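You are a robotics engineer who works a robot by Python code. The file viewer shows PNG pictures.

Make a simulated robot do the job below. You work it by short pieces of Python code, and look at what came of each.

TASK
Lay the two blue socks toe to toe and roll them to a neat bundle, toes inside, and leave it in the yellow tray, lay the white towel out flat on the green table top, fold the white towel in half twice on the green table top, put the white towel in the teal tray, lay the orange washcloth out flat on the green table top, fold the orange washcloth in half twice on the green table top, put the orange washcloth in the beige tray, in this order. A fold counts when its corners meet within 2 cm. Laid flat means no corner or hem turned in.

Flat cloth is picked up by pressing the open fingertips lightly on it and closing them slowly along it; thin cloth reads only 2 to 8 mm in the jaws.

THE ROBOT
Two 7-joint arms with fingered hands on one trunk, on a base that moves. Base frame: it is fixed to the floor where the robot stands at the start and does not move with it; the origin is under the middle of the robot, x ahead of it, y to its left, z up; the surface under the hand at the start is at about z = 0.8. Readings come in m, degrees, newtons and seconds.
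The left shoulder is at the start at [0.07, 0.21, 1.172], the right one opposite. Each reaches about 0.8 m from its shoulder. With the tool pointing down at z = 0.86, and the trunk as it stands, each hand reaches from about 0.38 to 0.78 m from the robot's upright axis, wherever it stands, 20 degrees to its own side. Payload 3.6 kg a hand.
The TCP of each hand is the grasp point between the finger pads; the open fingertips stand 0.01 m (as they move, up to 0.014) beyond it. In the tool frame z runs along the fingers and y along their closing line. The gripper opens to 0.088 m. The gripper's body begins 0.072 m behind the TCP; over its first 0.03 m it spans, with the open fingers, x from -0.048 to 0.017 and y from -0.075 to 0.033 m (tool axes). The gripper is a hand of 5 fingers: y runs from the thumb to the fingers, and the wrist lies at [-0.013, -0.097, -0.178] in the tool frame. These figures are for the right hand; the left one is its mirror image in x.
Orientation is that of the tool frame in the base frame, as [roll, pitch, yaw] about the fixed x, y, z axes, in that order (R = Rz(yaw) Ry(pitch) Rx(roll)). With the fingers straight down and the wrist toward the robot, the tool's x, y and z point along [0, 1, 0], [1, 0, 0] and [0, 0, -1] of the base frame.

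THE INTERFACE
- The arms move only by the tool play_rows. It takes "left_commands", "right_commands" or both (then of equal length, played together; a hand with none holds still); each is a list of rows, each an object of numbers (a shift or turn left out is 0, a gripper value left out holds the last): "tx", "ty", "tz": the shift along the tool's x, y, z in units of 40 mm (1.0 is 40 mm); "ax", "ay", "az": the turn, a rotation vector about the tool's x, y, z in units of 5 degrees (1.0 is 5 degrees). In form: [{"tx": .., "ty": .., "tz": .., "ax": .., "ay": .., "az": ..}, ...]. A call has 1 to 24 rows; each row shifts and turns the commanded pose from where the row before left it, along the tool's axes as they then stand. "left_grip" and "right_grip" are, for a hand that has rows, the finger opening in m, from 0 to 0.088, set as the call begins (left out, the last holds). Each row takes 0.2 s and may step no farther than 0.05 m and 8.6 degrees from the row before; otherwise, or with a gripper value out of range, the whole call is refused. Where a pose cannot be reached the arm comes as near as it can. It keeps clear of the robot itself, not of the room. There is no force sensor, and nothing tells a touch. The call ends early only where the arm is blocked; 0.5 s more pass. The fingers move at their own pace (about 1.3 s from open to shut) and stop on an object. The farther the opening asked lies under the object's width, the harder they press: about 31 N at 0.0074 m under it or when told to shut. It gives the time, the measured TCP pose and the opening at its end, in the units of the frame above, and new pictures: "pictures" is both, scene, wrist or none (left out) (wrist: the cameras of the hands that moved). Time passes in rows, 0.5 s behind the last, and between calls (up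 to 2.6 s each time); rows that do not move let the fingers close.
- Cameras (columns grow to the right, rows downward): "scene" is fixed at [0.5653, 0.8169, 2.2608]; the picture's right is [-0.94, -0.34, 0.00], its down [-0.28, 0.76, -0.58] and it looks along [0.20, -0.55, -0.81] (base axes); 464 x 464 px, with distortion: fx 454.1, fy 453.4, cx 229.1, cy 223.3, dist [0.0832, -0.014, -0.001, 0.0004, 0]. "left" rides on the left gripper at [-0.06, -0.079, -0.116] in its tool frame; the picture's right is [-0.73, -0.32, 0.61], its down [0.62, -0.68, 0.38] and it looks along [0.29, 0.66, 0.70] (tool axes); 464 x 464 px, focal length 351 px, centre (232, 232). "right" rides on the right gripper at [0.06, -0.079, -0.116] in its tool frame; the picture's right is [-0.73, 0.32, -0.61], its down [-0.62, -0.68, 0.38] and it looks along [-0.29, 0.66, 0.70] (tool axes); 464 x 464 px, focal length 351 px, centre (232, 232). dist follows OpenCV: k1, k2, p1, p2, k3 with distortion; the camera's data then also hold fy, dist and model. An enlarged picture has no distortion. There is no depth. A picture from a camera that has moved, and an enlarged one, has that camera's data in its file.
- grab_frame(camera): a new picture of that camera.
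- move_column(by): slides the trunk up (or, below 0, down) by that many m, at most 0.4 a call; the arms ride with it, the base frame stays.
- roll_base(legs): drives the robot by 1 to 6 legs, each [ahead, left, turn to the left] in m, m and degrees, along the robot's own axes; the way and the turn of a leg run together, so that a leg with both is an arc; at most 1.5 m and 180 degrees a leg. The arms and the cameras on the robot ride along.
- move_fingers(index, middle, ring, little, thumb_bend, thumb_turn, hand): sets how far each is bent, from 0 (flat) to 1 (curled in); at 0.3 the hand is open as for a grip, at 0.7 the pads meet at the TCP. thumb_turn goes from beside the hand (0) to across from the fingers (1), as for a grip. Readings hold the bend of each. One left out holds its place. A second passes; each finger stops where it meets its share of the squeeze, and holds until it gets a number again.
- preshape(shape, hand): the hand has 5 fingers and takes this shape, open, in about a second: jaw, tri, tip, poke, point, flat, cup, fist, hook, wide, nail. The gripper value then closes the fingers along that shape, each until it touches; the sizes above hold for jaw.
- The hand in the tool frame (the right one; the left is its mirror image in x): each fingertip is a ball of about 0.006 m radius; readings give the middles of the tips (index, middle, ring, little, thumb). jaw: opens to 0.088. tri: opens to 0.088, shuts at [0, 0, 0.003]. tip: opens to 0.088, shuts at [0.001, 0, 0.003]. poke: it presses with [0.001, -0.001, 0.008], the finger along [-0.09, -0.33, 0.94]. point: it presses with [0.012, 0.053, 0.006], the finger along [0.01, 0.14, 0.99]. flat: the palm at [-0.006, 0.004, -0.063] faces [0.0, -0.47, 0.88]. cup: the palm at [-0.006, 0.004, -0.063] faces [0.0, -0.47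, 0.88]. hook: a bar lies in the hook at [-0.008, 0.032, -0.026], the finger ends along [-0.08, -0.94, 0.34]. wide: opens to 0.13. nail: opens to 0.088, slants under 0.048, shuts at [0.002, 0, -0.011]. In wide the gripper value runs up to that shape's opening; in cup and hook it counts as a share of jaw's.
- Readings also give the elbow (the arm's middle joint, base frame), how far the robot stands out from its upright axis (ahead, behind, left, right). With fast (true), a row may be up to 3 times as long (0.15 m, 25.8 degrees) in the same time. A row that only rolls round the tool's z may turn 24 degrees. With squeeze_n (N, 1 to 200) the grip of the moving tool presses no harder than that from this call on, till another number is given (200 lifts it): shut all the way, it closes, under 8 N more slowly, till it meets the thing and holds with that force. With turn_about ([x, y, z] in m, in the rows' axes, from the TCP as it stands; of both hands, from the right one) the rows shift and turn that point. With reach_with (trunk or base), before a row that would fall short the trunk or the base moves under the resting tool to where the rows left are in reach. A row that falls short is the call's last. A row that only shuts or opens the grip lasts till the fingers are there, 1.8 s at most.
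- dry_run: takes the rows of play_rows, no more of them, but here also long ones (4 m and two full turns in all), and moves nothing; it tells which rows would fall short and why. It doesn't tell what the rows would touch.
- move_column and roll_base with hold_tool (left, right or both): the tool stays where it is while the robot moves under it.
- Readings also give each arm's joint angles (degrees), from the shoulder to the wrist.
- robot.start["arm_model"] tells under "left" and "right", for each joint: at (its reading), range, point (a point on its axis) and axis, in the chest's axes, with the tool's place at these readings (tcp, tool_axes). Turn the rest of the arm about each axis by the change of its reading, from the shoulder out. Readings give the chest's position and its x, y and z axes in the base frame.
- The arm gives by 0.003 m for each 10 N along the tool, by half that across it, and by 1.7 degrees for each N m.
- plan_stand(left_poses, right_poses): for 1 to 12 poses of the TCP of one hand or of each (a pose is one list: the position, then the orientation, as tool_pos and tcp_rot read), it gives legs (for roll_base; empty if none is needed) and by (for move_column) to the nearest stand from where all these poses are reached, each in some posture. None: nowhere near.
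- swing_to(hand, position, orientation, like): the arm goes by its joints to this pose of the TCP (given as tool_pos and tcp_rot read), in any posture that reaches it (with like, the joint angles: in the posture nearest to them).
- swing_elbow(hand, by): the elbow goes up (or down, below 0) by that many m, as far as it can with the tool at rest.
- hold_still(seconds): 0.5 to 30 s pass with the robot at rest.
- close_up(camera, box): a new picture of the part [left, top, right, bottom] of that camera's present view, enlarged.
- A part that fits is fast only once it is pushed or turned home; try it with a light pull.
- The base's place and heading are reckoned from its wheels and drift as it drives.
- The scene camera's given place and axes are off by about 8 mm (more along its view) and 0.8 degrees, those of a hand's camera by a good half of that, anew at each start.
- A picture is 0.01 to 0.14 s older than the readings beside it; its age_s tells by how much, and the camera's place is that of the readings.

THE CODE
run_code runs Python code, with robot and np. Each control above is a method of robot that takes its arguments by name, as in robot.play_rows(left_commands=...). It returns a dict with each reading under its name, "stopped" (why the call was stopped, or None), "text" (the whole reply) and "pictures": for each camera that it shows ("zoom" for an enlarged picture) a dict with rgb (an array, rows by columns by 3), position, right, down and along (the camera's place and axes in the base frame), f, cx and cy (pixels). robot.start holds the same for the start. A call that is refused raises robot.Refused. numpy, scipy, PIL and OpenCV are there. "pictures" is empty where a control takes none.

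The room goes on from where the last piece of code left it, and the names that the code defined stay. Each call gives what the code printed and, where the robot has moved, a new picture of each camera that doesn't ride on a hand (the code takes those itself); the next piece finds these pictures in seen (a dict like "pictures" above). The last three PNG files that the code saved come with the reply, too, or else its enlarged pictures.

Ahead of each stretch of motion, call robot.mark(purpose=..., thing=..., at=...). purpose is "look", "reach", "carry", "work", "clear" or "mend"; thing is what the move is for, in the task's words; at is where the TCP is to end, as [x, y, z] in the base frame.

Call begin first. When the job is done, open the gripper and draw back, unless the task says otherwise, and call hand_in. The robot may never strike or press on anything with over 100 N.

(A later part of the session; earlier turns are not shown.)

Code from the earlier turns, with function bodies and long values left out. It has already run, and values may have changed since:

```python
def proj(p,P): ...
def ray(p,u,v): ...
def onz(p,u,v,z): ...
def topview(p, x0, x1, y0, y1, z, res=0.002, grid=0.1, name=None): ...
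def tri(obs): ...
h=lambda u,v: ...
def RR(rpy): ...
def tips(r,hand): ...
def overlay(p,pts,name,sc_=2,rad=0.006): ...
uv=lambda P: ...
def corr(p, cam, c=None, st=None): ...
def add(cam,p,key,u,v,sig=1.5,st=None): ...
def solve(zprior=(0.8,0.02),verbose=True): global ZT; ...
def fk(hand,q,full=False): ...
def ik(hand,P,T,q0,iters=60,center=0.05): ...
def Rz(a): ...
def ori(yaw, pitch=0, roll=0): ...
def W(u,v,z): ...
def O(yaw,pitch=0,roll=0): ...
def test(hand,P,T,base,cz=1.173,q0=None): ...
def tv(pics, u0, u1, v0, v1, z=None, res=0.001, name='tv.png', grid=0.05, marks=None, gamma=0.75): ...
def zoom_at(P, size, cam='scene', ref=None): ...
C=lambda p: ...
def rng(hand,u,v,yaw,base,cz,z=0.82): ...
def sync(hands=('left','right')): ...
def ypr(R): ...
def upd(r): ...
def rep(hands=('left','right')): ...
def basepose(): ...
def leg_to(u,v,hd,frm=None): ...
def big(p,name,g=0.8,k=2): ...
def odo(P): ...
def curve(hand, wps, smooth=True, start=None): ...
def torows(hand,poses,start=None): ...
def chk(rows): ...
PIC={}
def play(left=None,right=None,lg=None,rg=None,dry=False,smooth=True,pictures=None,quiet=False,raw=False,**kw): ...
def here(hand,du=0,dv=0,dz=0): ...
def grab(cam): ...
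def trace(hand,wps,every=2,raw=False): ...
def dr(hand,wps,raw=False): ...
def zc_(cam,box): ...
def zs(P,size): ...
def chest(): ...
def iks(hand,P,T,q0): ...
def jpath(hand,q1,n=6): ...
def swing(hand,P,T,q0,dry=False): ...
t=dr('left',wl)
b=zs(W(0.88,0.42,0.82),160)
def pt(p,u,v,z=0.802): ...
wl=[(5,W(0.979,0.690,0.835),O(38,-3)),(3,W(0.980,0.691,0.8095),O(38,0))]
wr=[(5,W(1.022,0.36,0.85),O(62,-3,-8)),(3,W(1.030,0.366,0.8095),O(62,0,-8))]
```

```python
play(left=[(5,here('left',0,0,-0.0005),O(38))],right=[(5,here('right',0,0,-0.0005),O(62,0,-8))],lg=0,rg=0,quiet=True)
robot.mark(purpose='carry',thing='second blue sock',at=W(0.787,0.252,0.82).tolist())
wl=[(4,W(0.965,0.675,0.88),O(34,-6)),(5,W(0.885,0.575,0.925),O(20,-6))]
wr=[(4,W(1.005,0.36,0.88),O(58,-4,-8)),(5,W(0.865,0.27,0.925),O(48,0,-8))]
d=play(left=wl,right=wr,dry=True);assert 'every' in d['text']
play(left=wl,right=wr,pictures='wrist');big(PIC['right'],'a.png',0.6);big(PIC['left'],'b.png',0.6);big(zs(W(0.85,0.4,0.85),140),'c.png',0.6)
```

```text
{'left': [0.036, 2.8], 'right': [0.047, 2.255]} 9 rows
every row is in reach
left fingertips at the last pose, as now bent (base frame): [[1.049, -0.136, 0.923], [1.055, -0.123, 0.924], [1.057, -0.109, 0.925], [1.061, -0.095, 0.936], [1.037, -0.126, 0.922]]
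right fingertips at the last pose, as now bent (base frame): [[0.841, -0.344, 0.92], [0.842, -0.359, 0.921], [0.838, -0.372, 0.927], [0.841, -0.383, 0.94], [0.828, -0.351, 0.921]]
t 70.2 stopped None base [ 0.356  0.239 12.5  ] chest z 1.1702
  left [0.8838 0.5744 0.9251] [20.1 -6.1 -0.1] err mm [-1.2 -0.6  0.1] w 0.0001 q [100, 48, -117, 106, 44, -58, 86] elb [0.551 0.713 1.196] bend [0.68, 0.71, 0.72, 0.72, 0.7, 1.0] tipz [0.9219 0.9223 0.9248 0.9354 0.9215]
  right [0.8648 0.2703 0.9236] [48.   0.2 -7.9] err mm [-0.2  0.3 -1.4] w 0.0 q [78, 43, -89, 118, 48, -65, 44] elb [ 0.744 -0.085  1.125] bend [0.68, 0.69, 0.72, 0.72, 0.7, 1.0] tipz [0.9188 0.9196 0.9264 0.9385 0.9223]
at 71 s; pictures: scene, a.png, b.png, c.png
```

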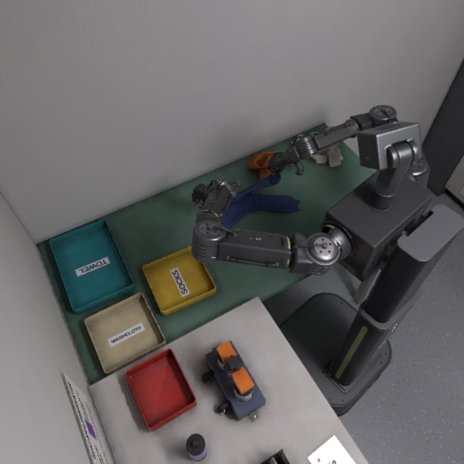

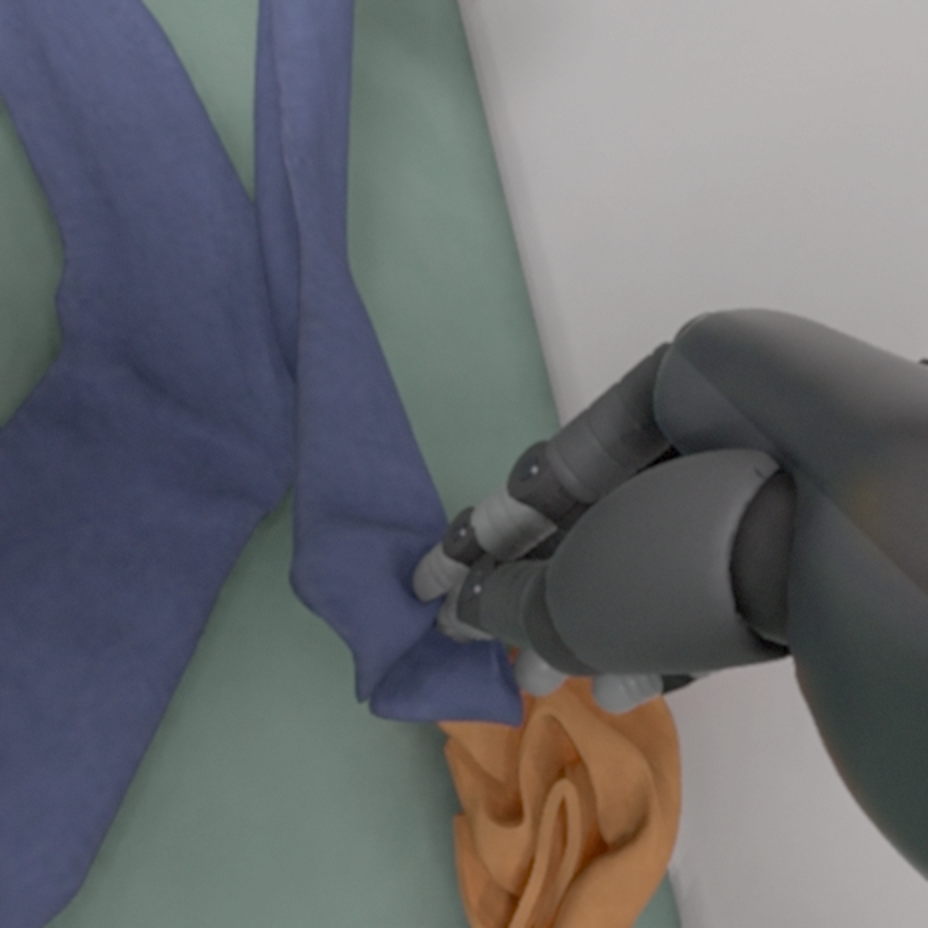

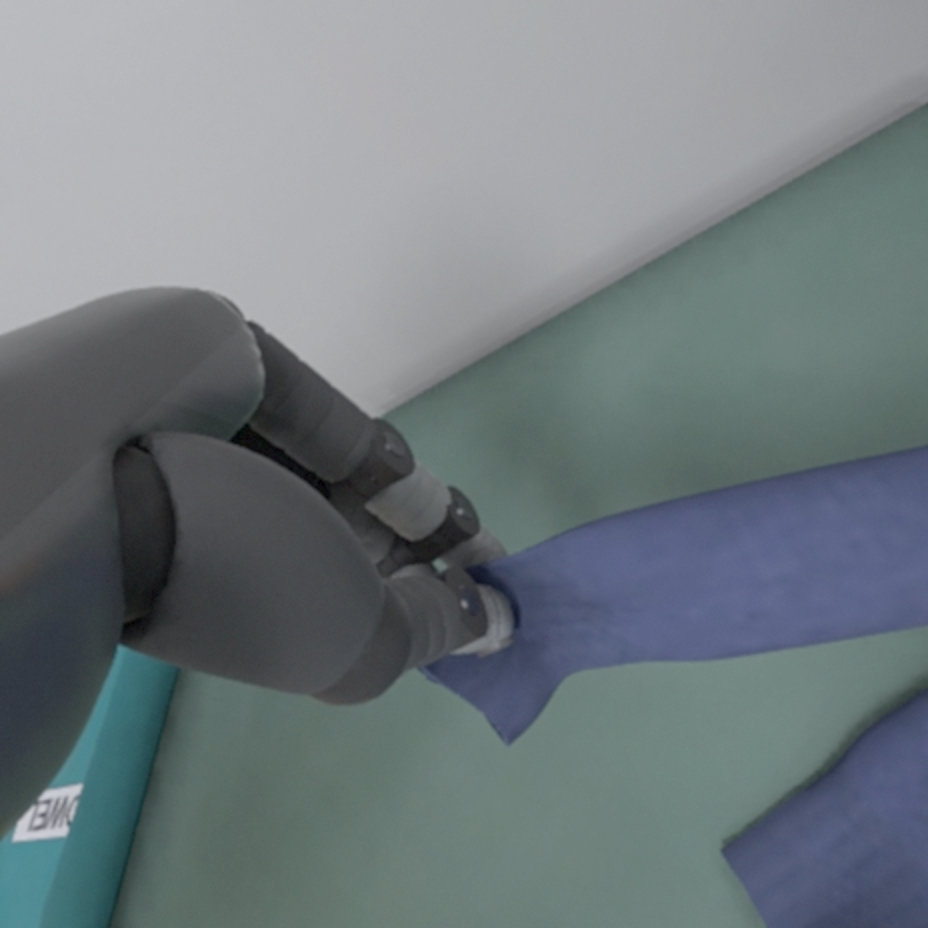

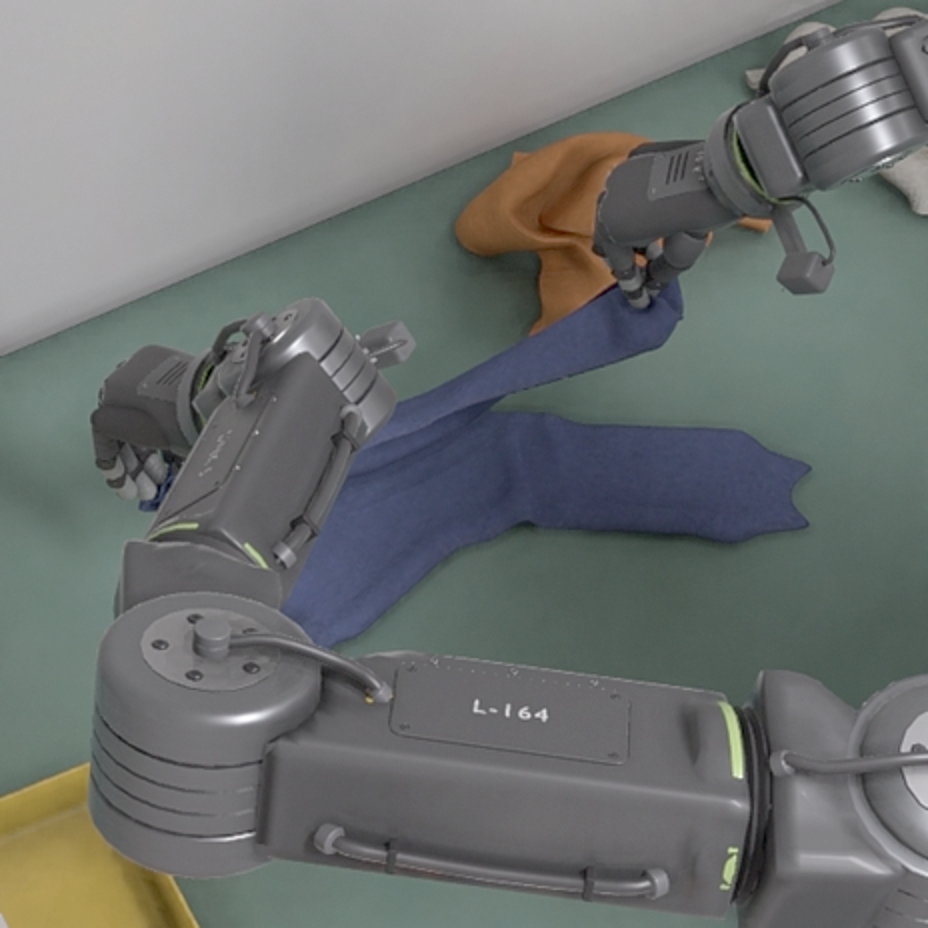

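```python
print(pt(PIC['left'],722,851))
wr=[(3,W(0.895,0.265,0.888),O(46,0,-6)),(4,W(0.85,0.258,0.85),O(46,0,-5)),(5,W(0.792,0.254,0.822),O(46,0,-4))]
wl=[(3,W(0.92,0.565,0.888),O(19,-3)),(4,W(0.88,0.558,0.85),O(18,0)),(5,W(0.826,0.552,0.822),O(18,0))]
play(left=wl,right=wr,pictures='wrist');big(PIC['right'],'a.png',0.6);big(PIC['left'],'b.png',0.6)
b=zs(W(0.83,0.36,0.82),130);tv([b],0.68,1.0,0.14,0.62,res=0.0005,name='c.png',grid=0.02,gamma=0.5);
```

```text
[0.849 0.576]
t 76.9 stopped None base [ 0.356  0.239 12.5  ] chest z 1.1736
  left [0.8271 0.5525 0.8219] [18.3 -0.2 -0.1] err mm [ 1.1  0.5 -0.1] w 0.0001 q [86, 48, -118, 109, 33, -56, 93] elb [0.546 0.712 1.143] bend [0.68, 0.71, 0.72, 0.72, 0.7, 1.0] tipz [0.8181 0.8188 0.8219 0.8322 0.819 ]
  right [0.7924 0.2539 0.8221] [46.1 -0.1 -3.9] err mm [ 0.4 -0.1  0.1] w 0.0 q [61, 46, -93, 124, 26, -61, 57] elb [ 0.709 -0.103  1.059] bend [0.68, 0.69, 0.72, 0.72, 0.7, 1.0] tipz [0.8177 0.8174 0.8232 0.8346 0.8208]
at 77 s; pictures: scene, a.png, b.png, c.png
```

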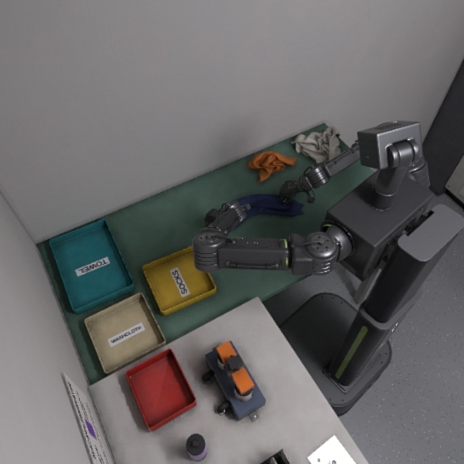

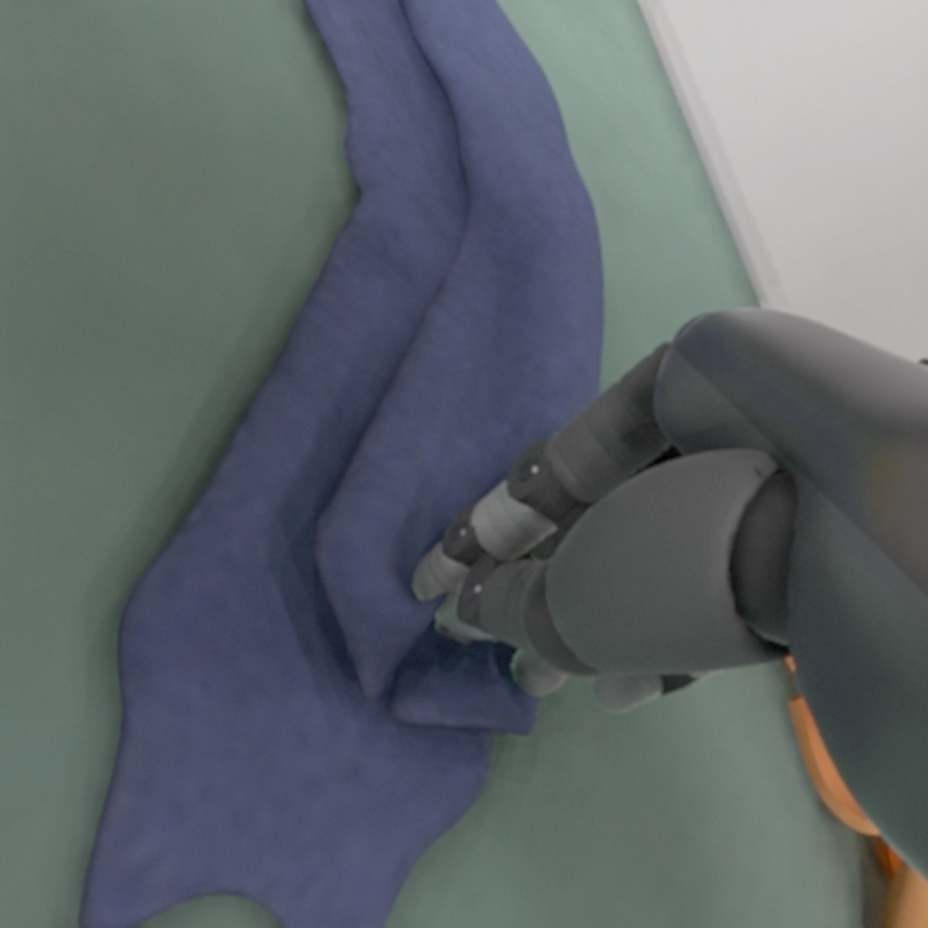

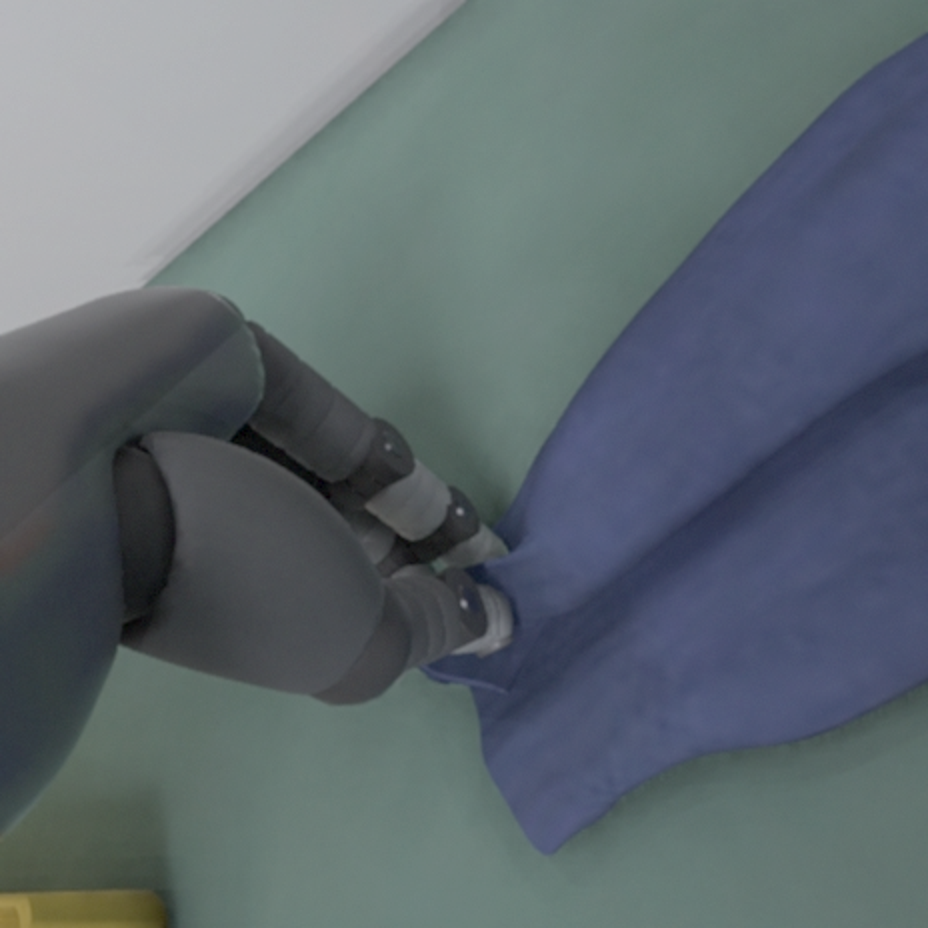

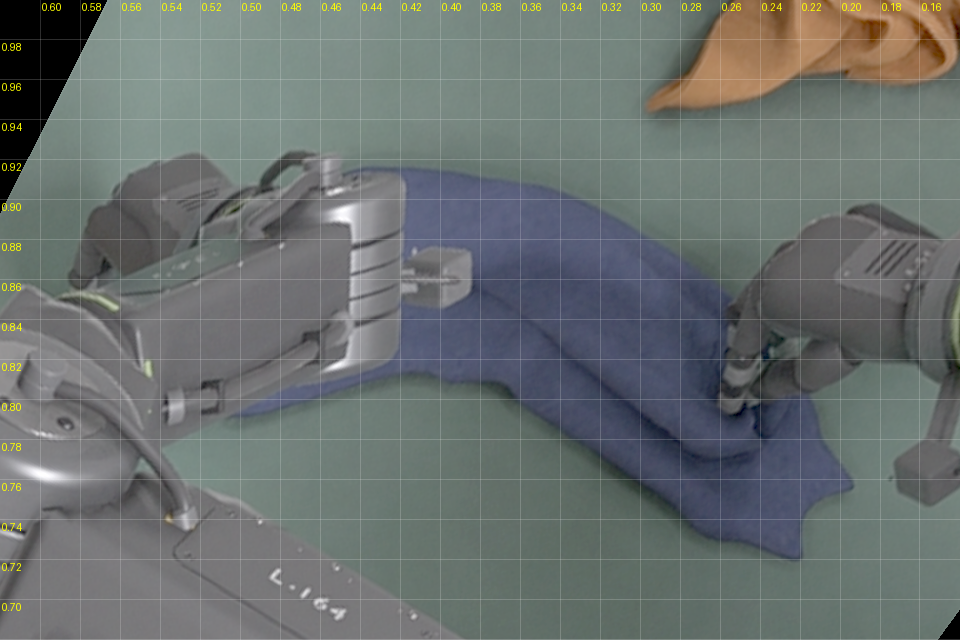

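```python
big(zc_('right',[140,0,340,200]),'a.png',0.5)
big(zc_('left',[264,0,464,200]),'b.png',0.5)
big(zs(W(0.85,0.35,0.81),70),'c.png',0.45)
```

```text
at 77 s; pictures: a.png, b.png, c.png
```

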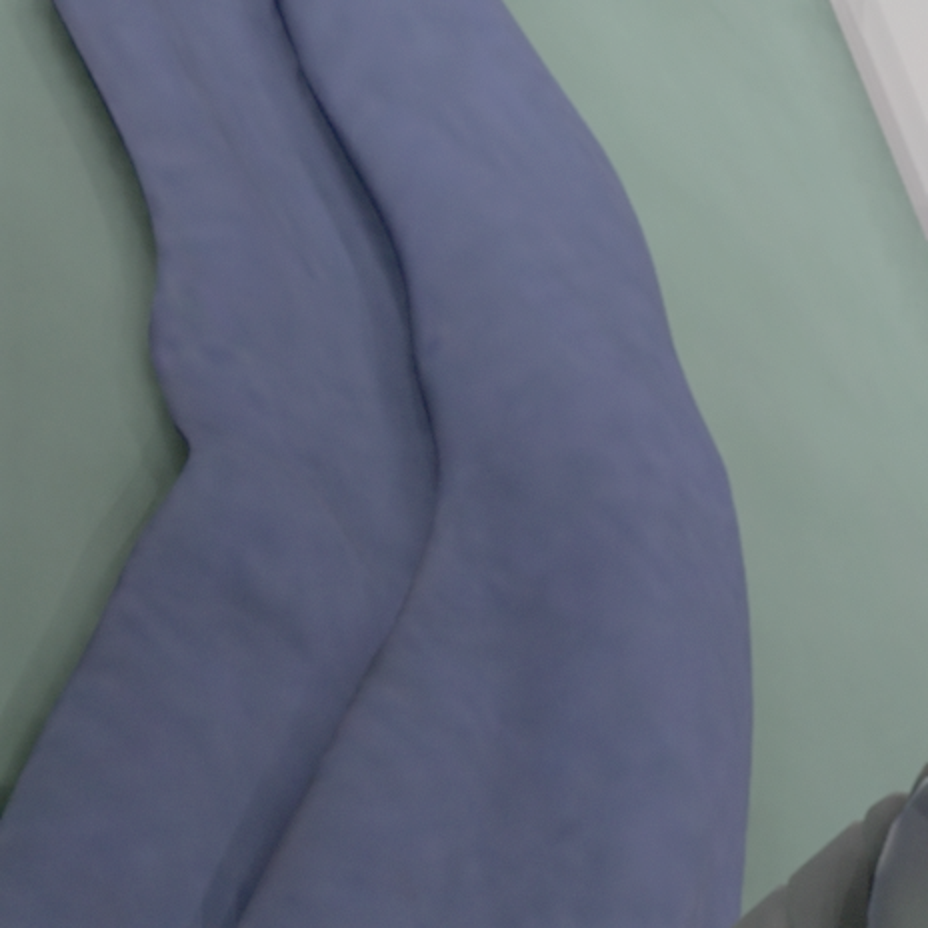

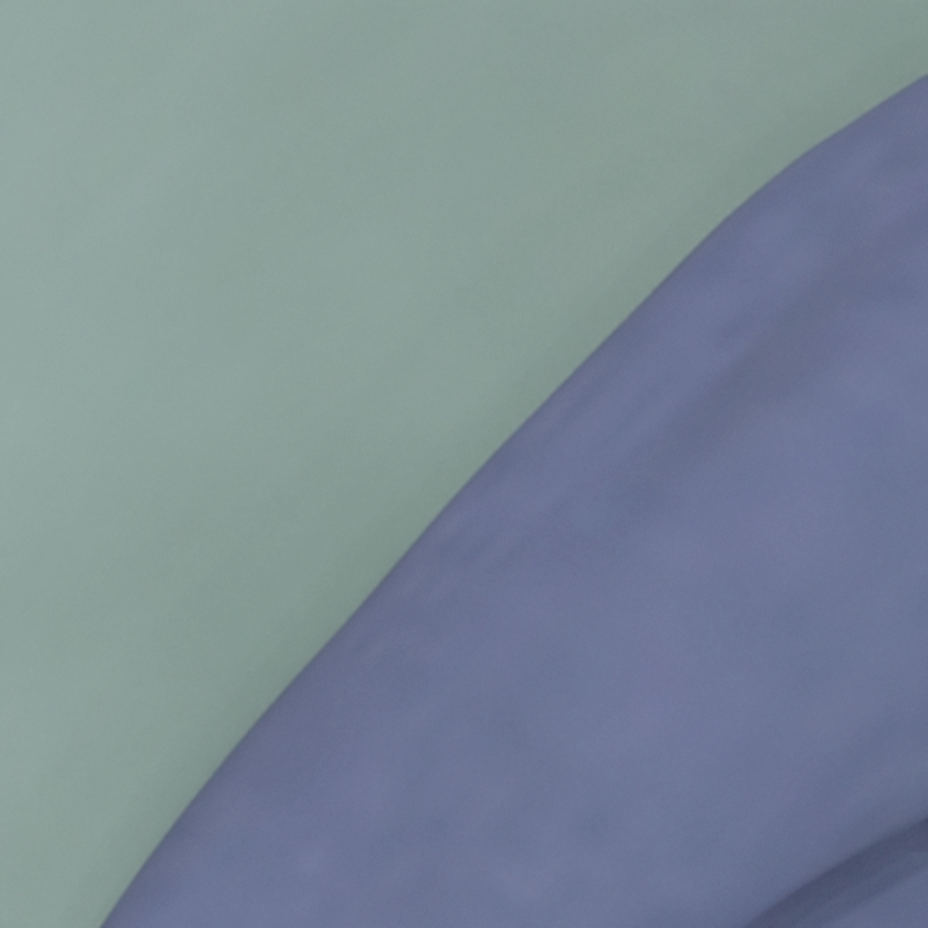

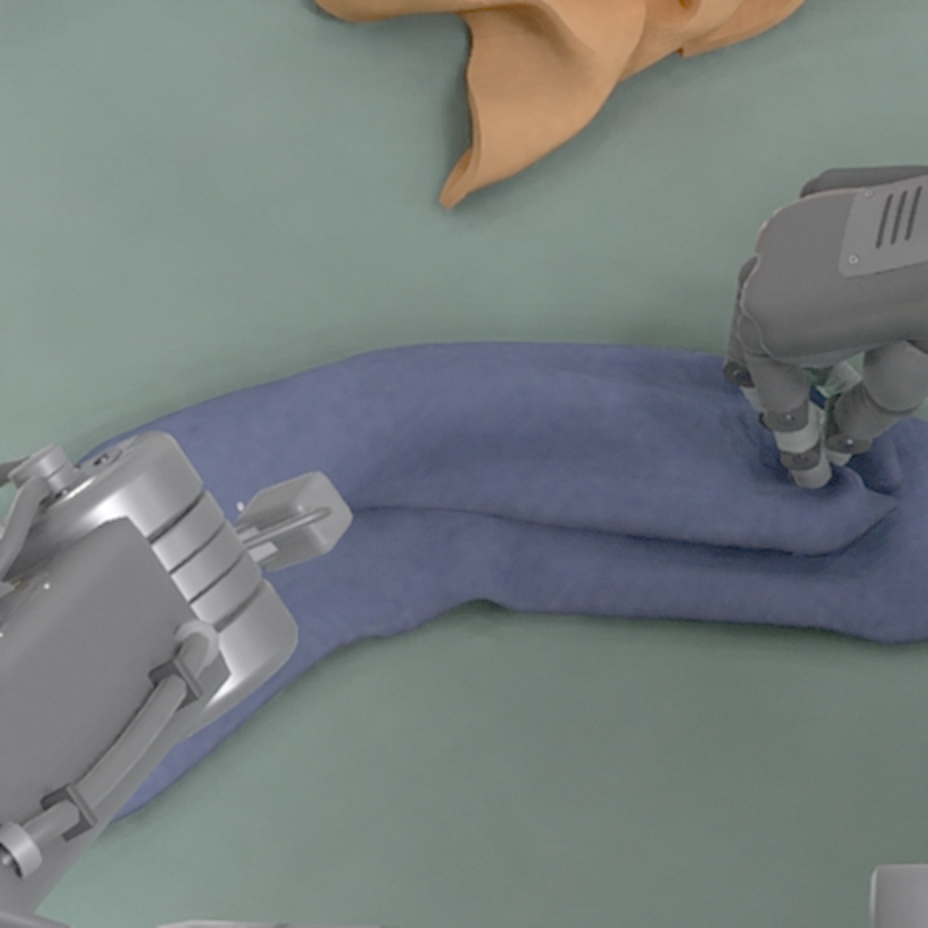

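```python
print('A inner cuff',pt(PIC['left'],548,853))
robot.mark(purpose='mend',thing='second blue sock (curled heel)',at=W(0.765,0.245,0.82).tolist())
wr=[(3,W(0.795,0.272,0.89),O(48,-3,-2)),(4,W(0.812,0.305,0.96),O(50,-5,0))]
wl=[(3,W(0.826,0.535,0.90),O(18,-4,-4)),(4,W(0.825,0.485,0.98),O(18,-8,-10))]
d=play(left=wl,right=wr,dry=True);assert 'every' in d['text']
play(left=wl,right=wr,pictures='wrist');big(PIC['right'],'a.png',0.6);big(PIC['left'],'b.png',0.6);big(zs(W(0.83,0.38,0.86),110),'c.png',0.5)
```

```text
A inner cuff [0.78 0.55]
{'left': [0.028, 1.885], 'right': [0.025, 1.399]} 7 rows
every row is in reach
left fingertips at the last pose, as now bent (base frame): [[0.946, -0.168, 0.979], [0.948, -0.153, 0.977], [0.95, -0.138, 0.977], [0.955, -0.126, 0.985], [0.936, -0.159, 0.977]]
right fingertips at the last pose, as now bent (base frame): [[0.821, -0.282, 0.957], [0.825, -0.296, 0.956], [0.821, -0.311, 0.96], [0.824, -0.324, 0.97], [0.82, -0.289, 0.958]]
t 78.9 stopped None base [ 0.356  0.239 12.5  ] chest z 1.1692
  left [0.8267 0.4855 0.982 ] [ 18.   -8.  -10.1] err mm [1.7 0.5 2. ] w 0.0001 q [103, 51, -110, 127, 42, -66, 100] elb [0.536 0.724 1.209] bend [0.68, 0.71, 0.72, 0.72, 0.7, 1.0] tipz [0.9802 0.9778 0.9777 0.9861 0.9786]
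  right [0.8116 0.3055 0.9596] [50.2 -5.   0. ] err mm [-0.4  0.5 -0.4] w 0.0 q [77, 43, -84, 126, 49, -64, 51] elb [ 0.743 -0.082  1.119] bend [0.68, 0.69, 0.72, 0.72, 0.7, 1.0] tipz [0.956  0.9548 0.959  0.9697 0.9582]
at 80 s; pictures: scene, a.png, b.png, c.png
```

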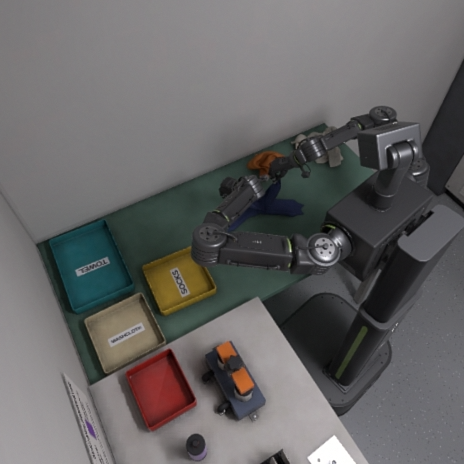

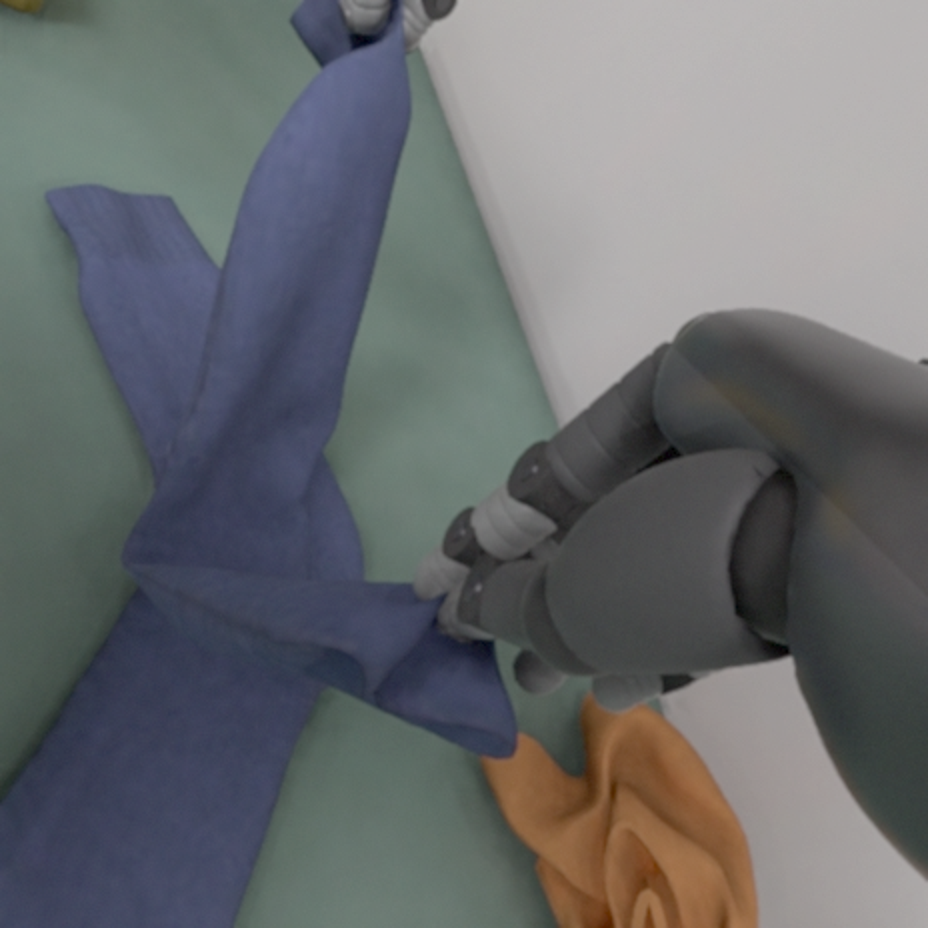

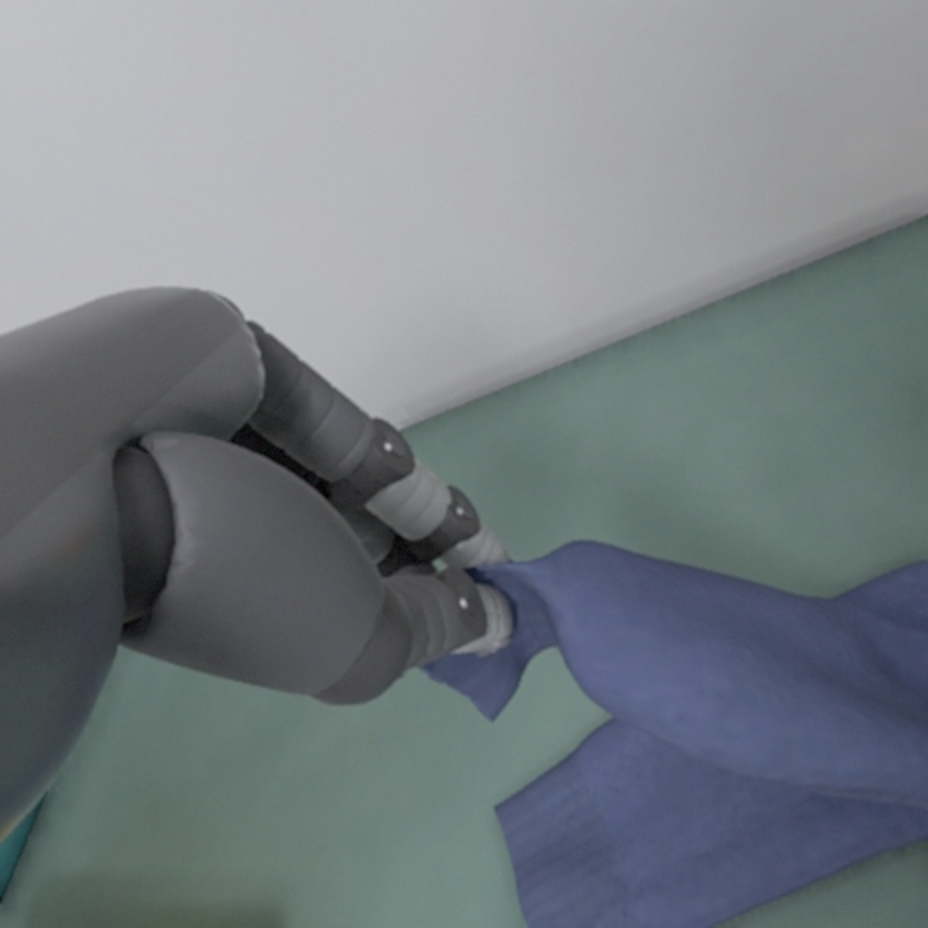

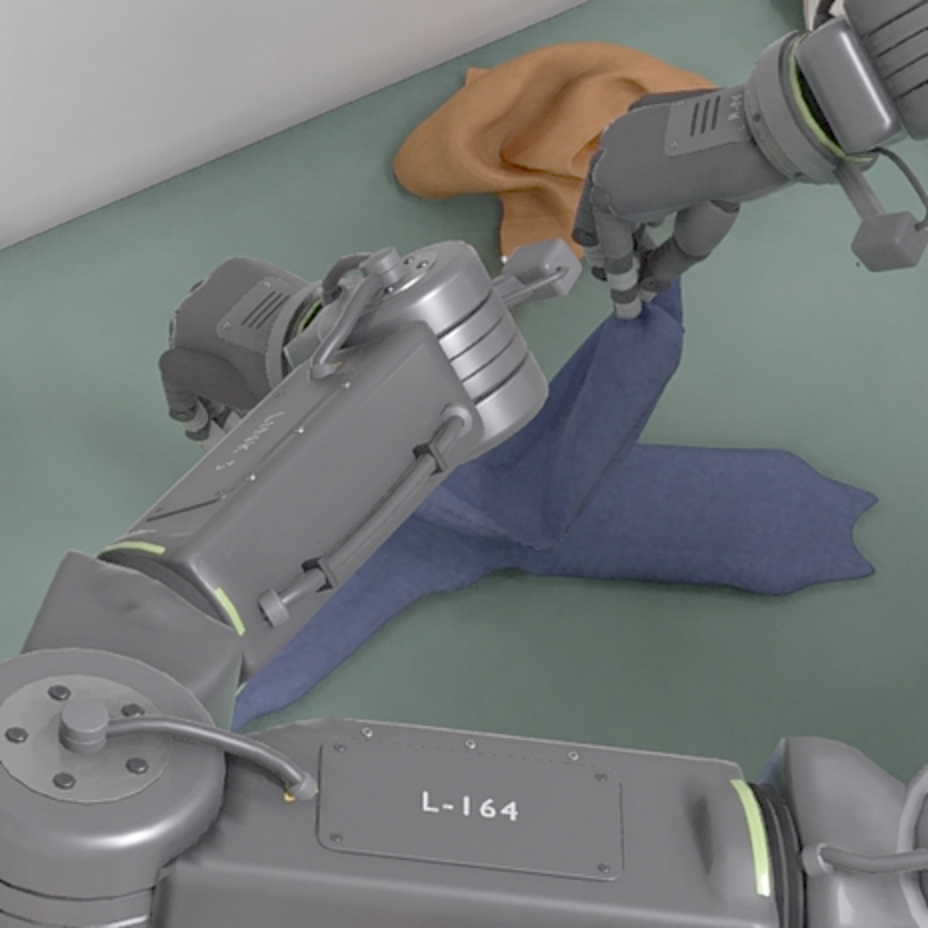

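```python
zz=zs(W(0.83,0.38,0.86),110)
print('B inner',[ (uv(x[0]),x[1]) for x in [tri([(PIC['right'],*h(124,560)),(zz,*h(548,548))])]])
print('A toe',pt(zz,878,498),pt(zz,875,573),'inner bend',pt(zz,510,570),'cuff',pt(PIC['right'],47,193),pt(PIC['right'],171,197),pt(PIC['left'],496,808),'outer heel',pt(PIC['right'],362,560),pt(PIC['right'],325,455))
```

```text
B inner [(array([0.786, 0.364, 0.84 ]), [0.0013, 0.0013])]
A toe [0.755 0.194] [0.719 0.221] inner bend [0.805 0.369] cuff [0.781 0.554] [0.839 0.576] [0.839 0.575] outer heel [0.907 0.375] [0.899 0.431]
at 82 s; pictures: 133_zoom.png
```

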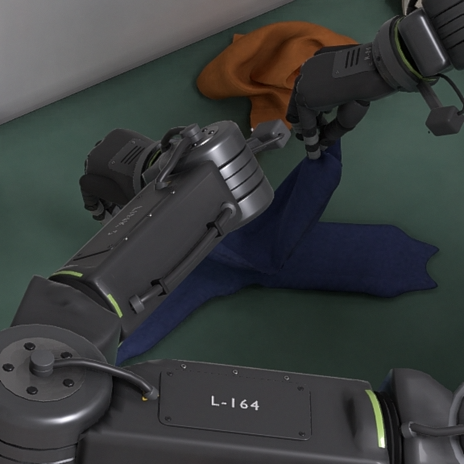

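```python
robot.mark(purpose='carry',thing='second blue sock',at=W(0.767,0.249,0.818).tolist())
wr=[(3,W(0.830,0.31,0.925),O(49,-3,0)),(4,W(0.80,0.275,0.878),O(46,0,-2)),(5,W(0.768,0.250,0.818),O(44,0,-4))]
wl=[(3,W(0.843,0.49,0.945),O(18,-5,-7)),(4,W(0.826,0.53,0.888),O(18,-2,-3)),(5,W(0.812,0.556,0.82),O(18,0,0))]
play(left=wl,right=wr,pictures='wrist');big(PIC['right'],'a.png',0.6);big(PIC['left'],'b.png',0.6)
b=zs(W(0.82,0.36,0.82),130);tv([b],0.68,1.0,0.14,0.62,res=0.0005,name='c.png',grid=0.02,gamma=0.5);
```

```text
t 85.3 stopped None base [ 0.356  0.239 12.5  ] chest z 1.1704
  left [0.8111 0.5541 0.8208] [18.2 -0.2  0. ] err mm [-0.9 -1.9  0.8] w 0.0001 q [87, 50, -120, 112, 32, -57, 95] elb [0.536 0.72  1.144] bend [0.68, 0.71, 0.72, 0.72, 0.7, 1.0] tipz [0.817  0.8177 0.8208 0.8312 0.8179]
  right [0.7681 0.2508 0.8182] [44.3  0.2 -4. ] err mm [0.1 0.8 0.2] w 0.0 q [60, 46, -95, 128, 22, -65, 62] elb [ 0.709 -0.104  1.053] bend [0.68, 0.68, 0.72, 0.72, 0.7, 1.0] tipz [0.8138 0.8135 0.8194 0.8308 0.8168]
at 85 s; pictures: scene, a.png, b.png, c.png
```

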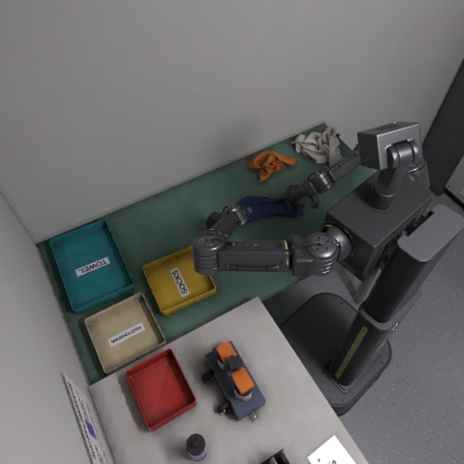

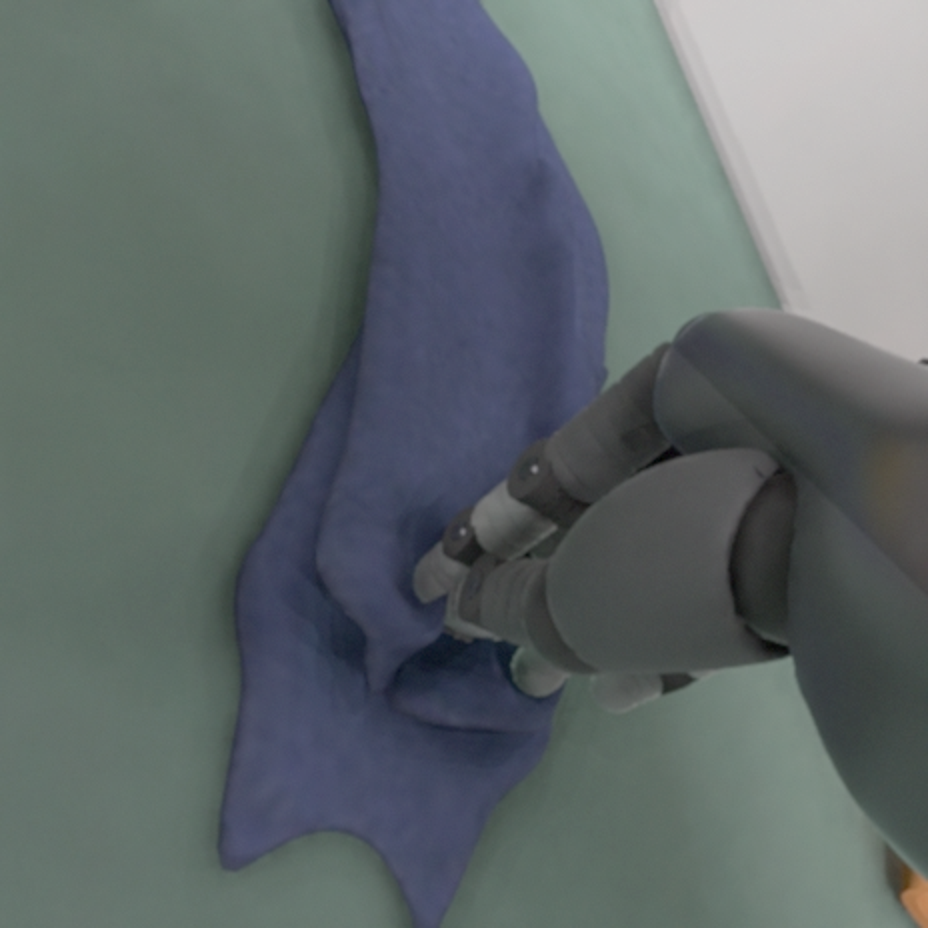

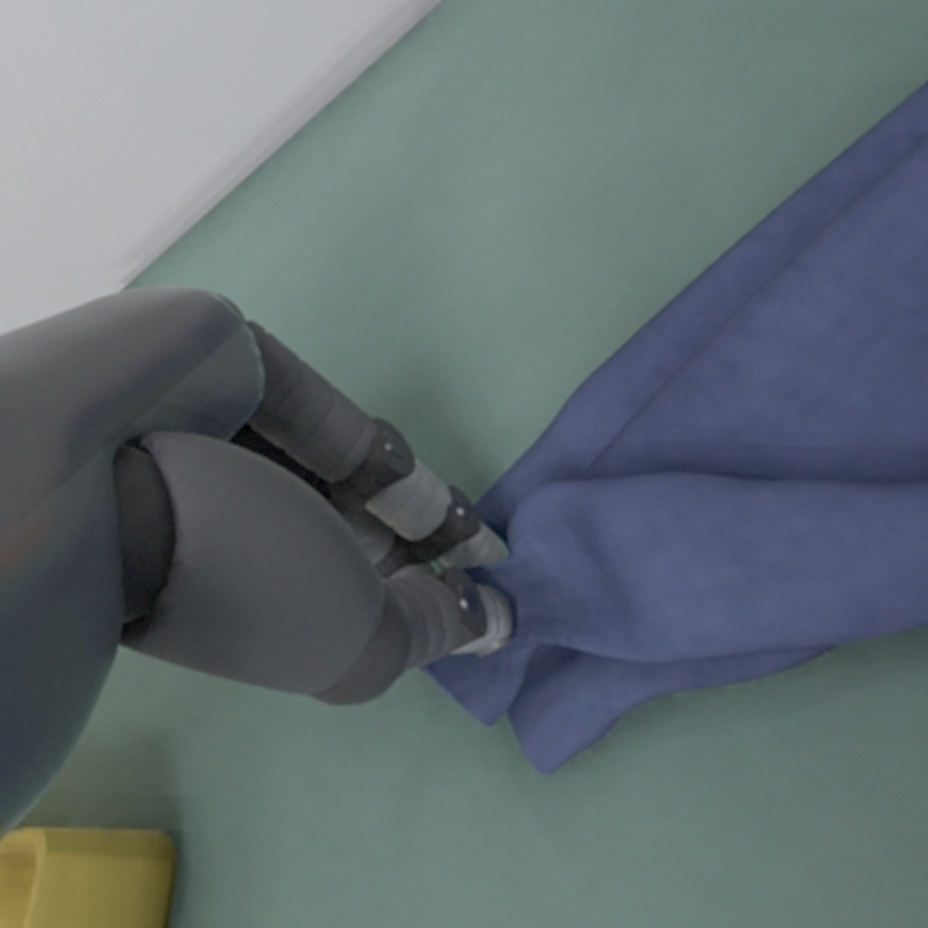

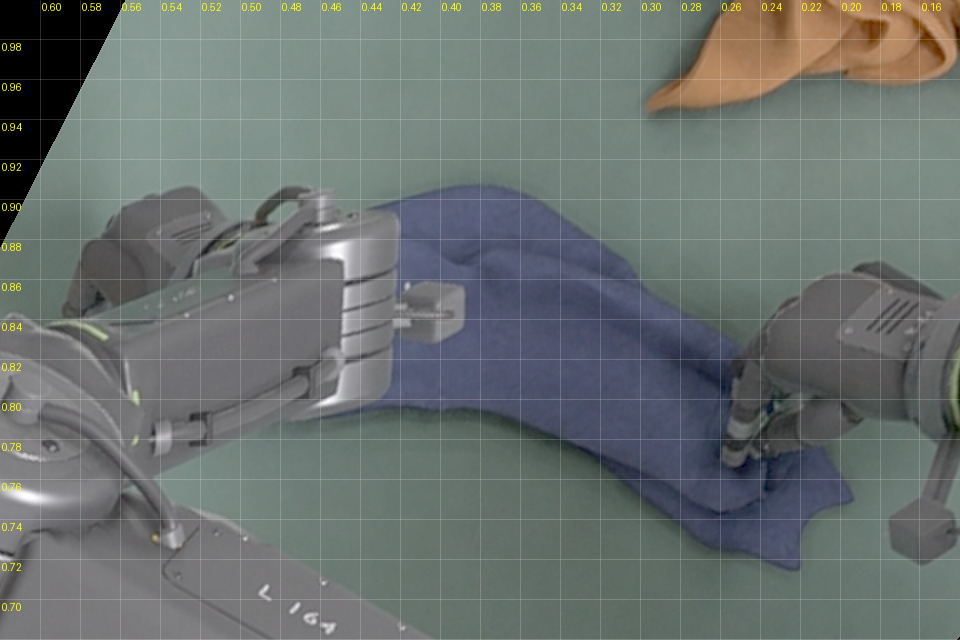

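```python
robot.mark(purpose='clear',thing='second blue sock',at=W(0.755,0.23,0.87).tolist())
wr=[(3,W(0.764,0.245,0.817),O(44,0,-4)),(4,W(0.757,0.232,0.868),O(52,0,0))]
wl=[(3,here('left'),O(18)),(3,W(0.812,0.57,0.875),O(8)),(7,W(0.82,0.70,0.93),O(-45,-5))]
d=play(left=wl,right=wr,dry=True);assert 'every' in d['text']
play(left=wl,right=wr,lg=0.045,rg=0.04,pictures='wrist');big(PIC['right'],'a.png',0.6);big(PIC['left'],'b.png',0.6)
b=zs(W(0.82,0.38,0.82),140);tv([b],0.68,1.0,0.14,0.64,res=0.0005,name='c.png',grid=0.02,gamma=0.5);
```

```text
{'left': [0.027, 7.603], 'right': [0.02, 2.236]} 13 rows
every row is in reach
left fingertips at the last pose, as now bent (base frame): [[1.071, 0.002, 0.927], [1.086, 0.007, 0.928], [1.1, 0.012, 0.931], [1.112, 0.012, 0.941], [1.075, 0.015, 0.927]]
right fingertips at the last pose, as now bent (base frame): [[0.732, -0.302, 0.864], [0.736, -0.317, 0.863], [0.733, -0.332, 0.868], [0.737, -0.344, 0.878], [0.731, -0.31, 0.867]]
t 89.1 stopped None base [ 0.356  0.239 12.5  ] chest z 1.1737
  left [0.8203 0.697  0.9292] [-44.9  -5.    0.1] err mm [ 0.3 -3.  -0.8] w 0.0453 q [91, 66, -106, 79, 131, -50, -63] elb [0.464 0.755 1.17 ] bend [0.49, 0.5, 0.5, 0.5, 0.5, 1.0] tipz [0.929  0.9286 0.9321 0.9411 0.9245]
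  right [0.7575 0.2313 0.8677] [51.9 -0.1  0. ] err mm [ 0.5 -0.7 -0.3] w 0.0401 q [68, 55, -95, 134, 35, -57, 53] elb [ 0.7   -0.14   1.099] bend [0.52, 0.52, 0.52, 0.51, 0.52, 1.0] tipz [0.8659 0.8648 0.8673 0.8771 0.8662]
at 89 s; pictures: scene, a.png, b.png, c.png
```

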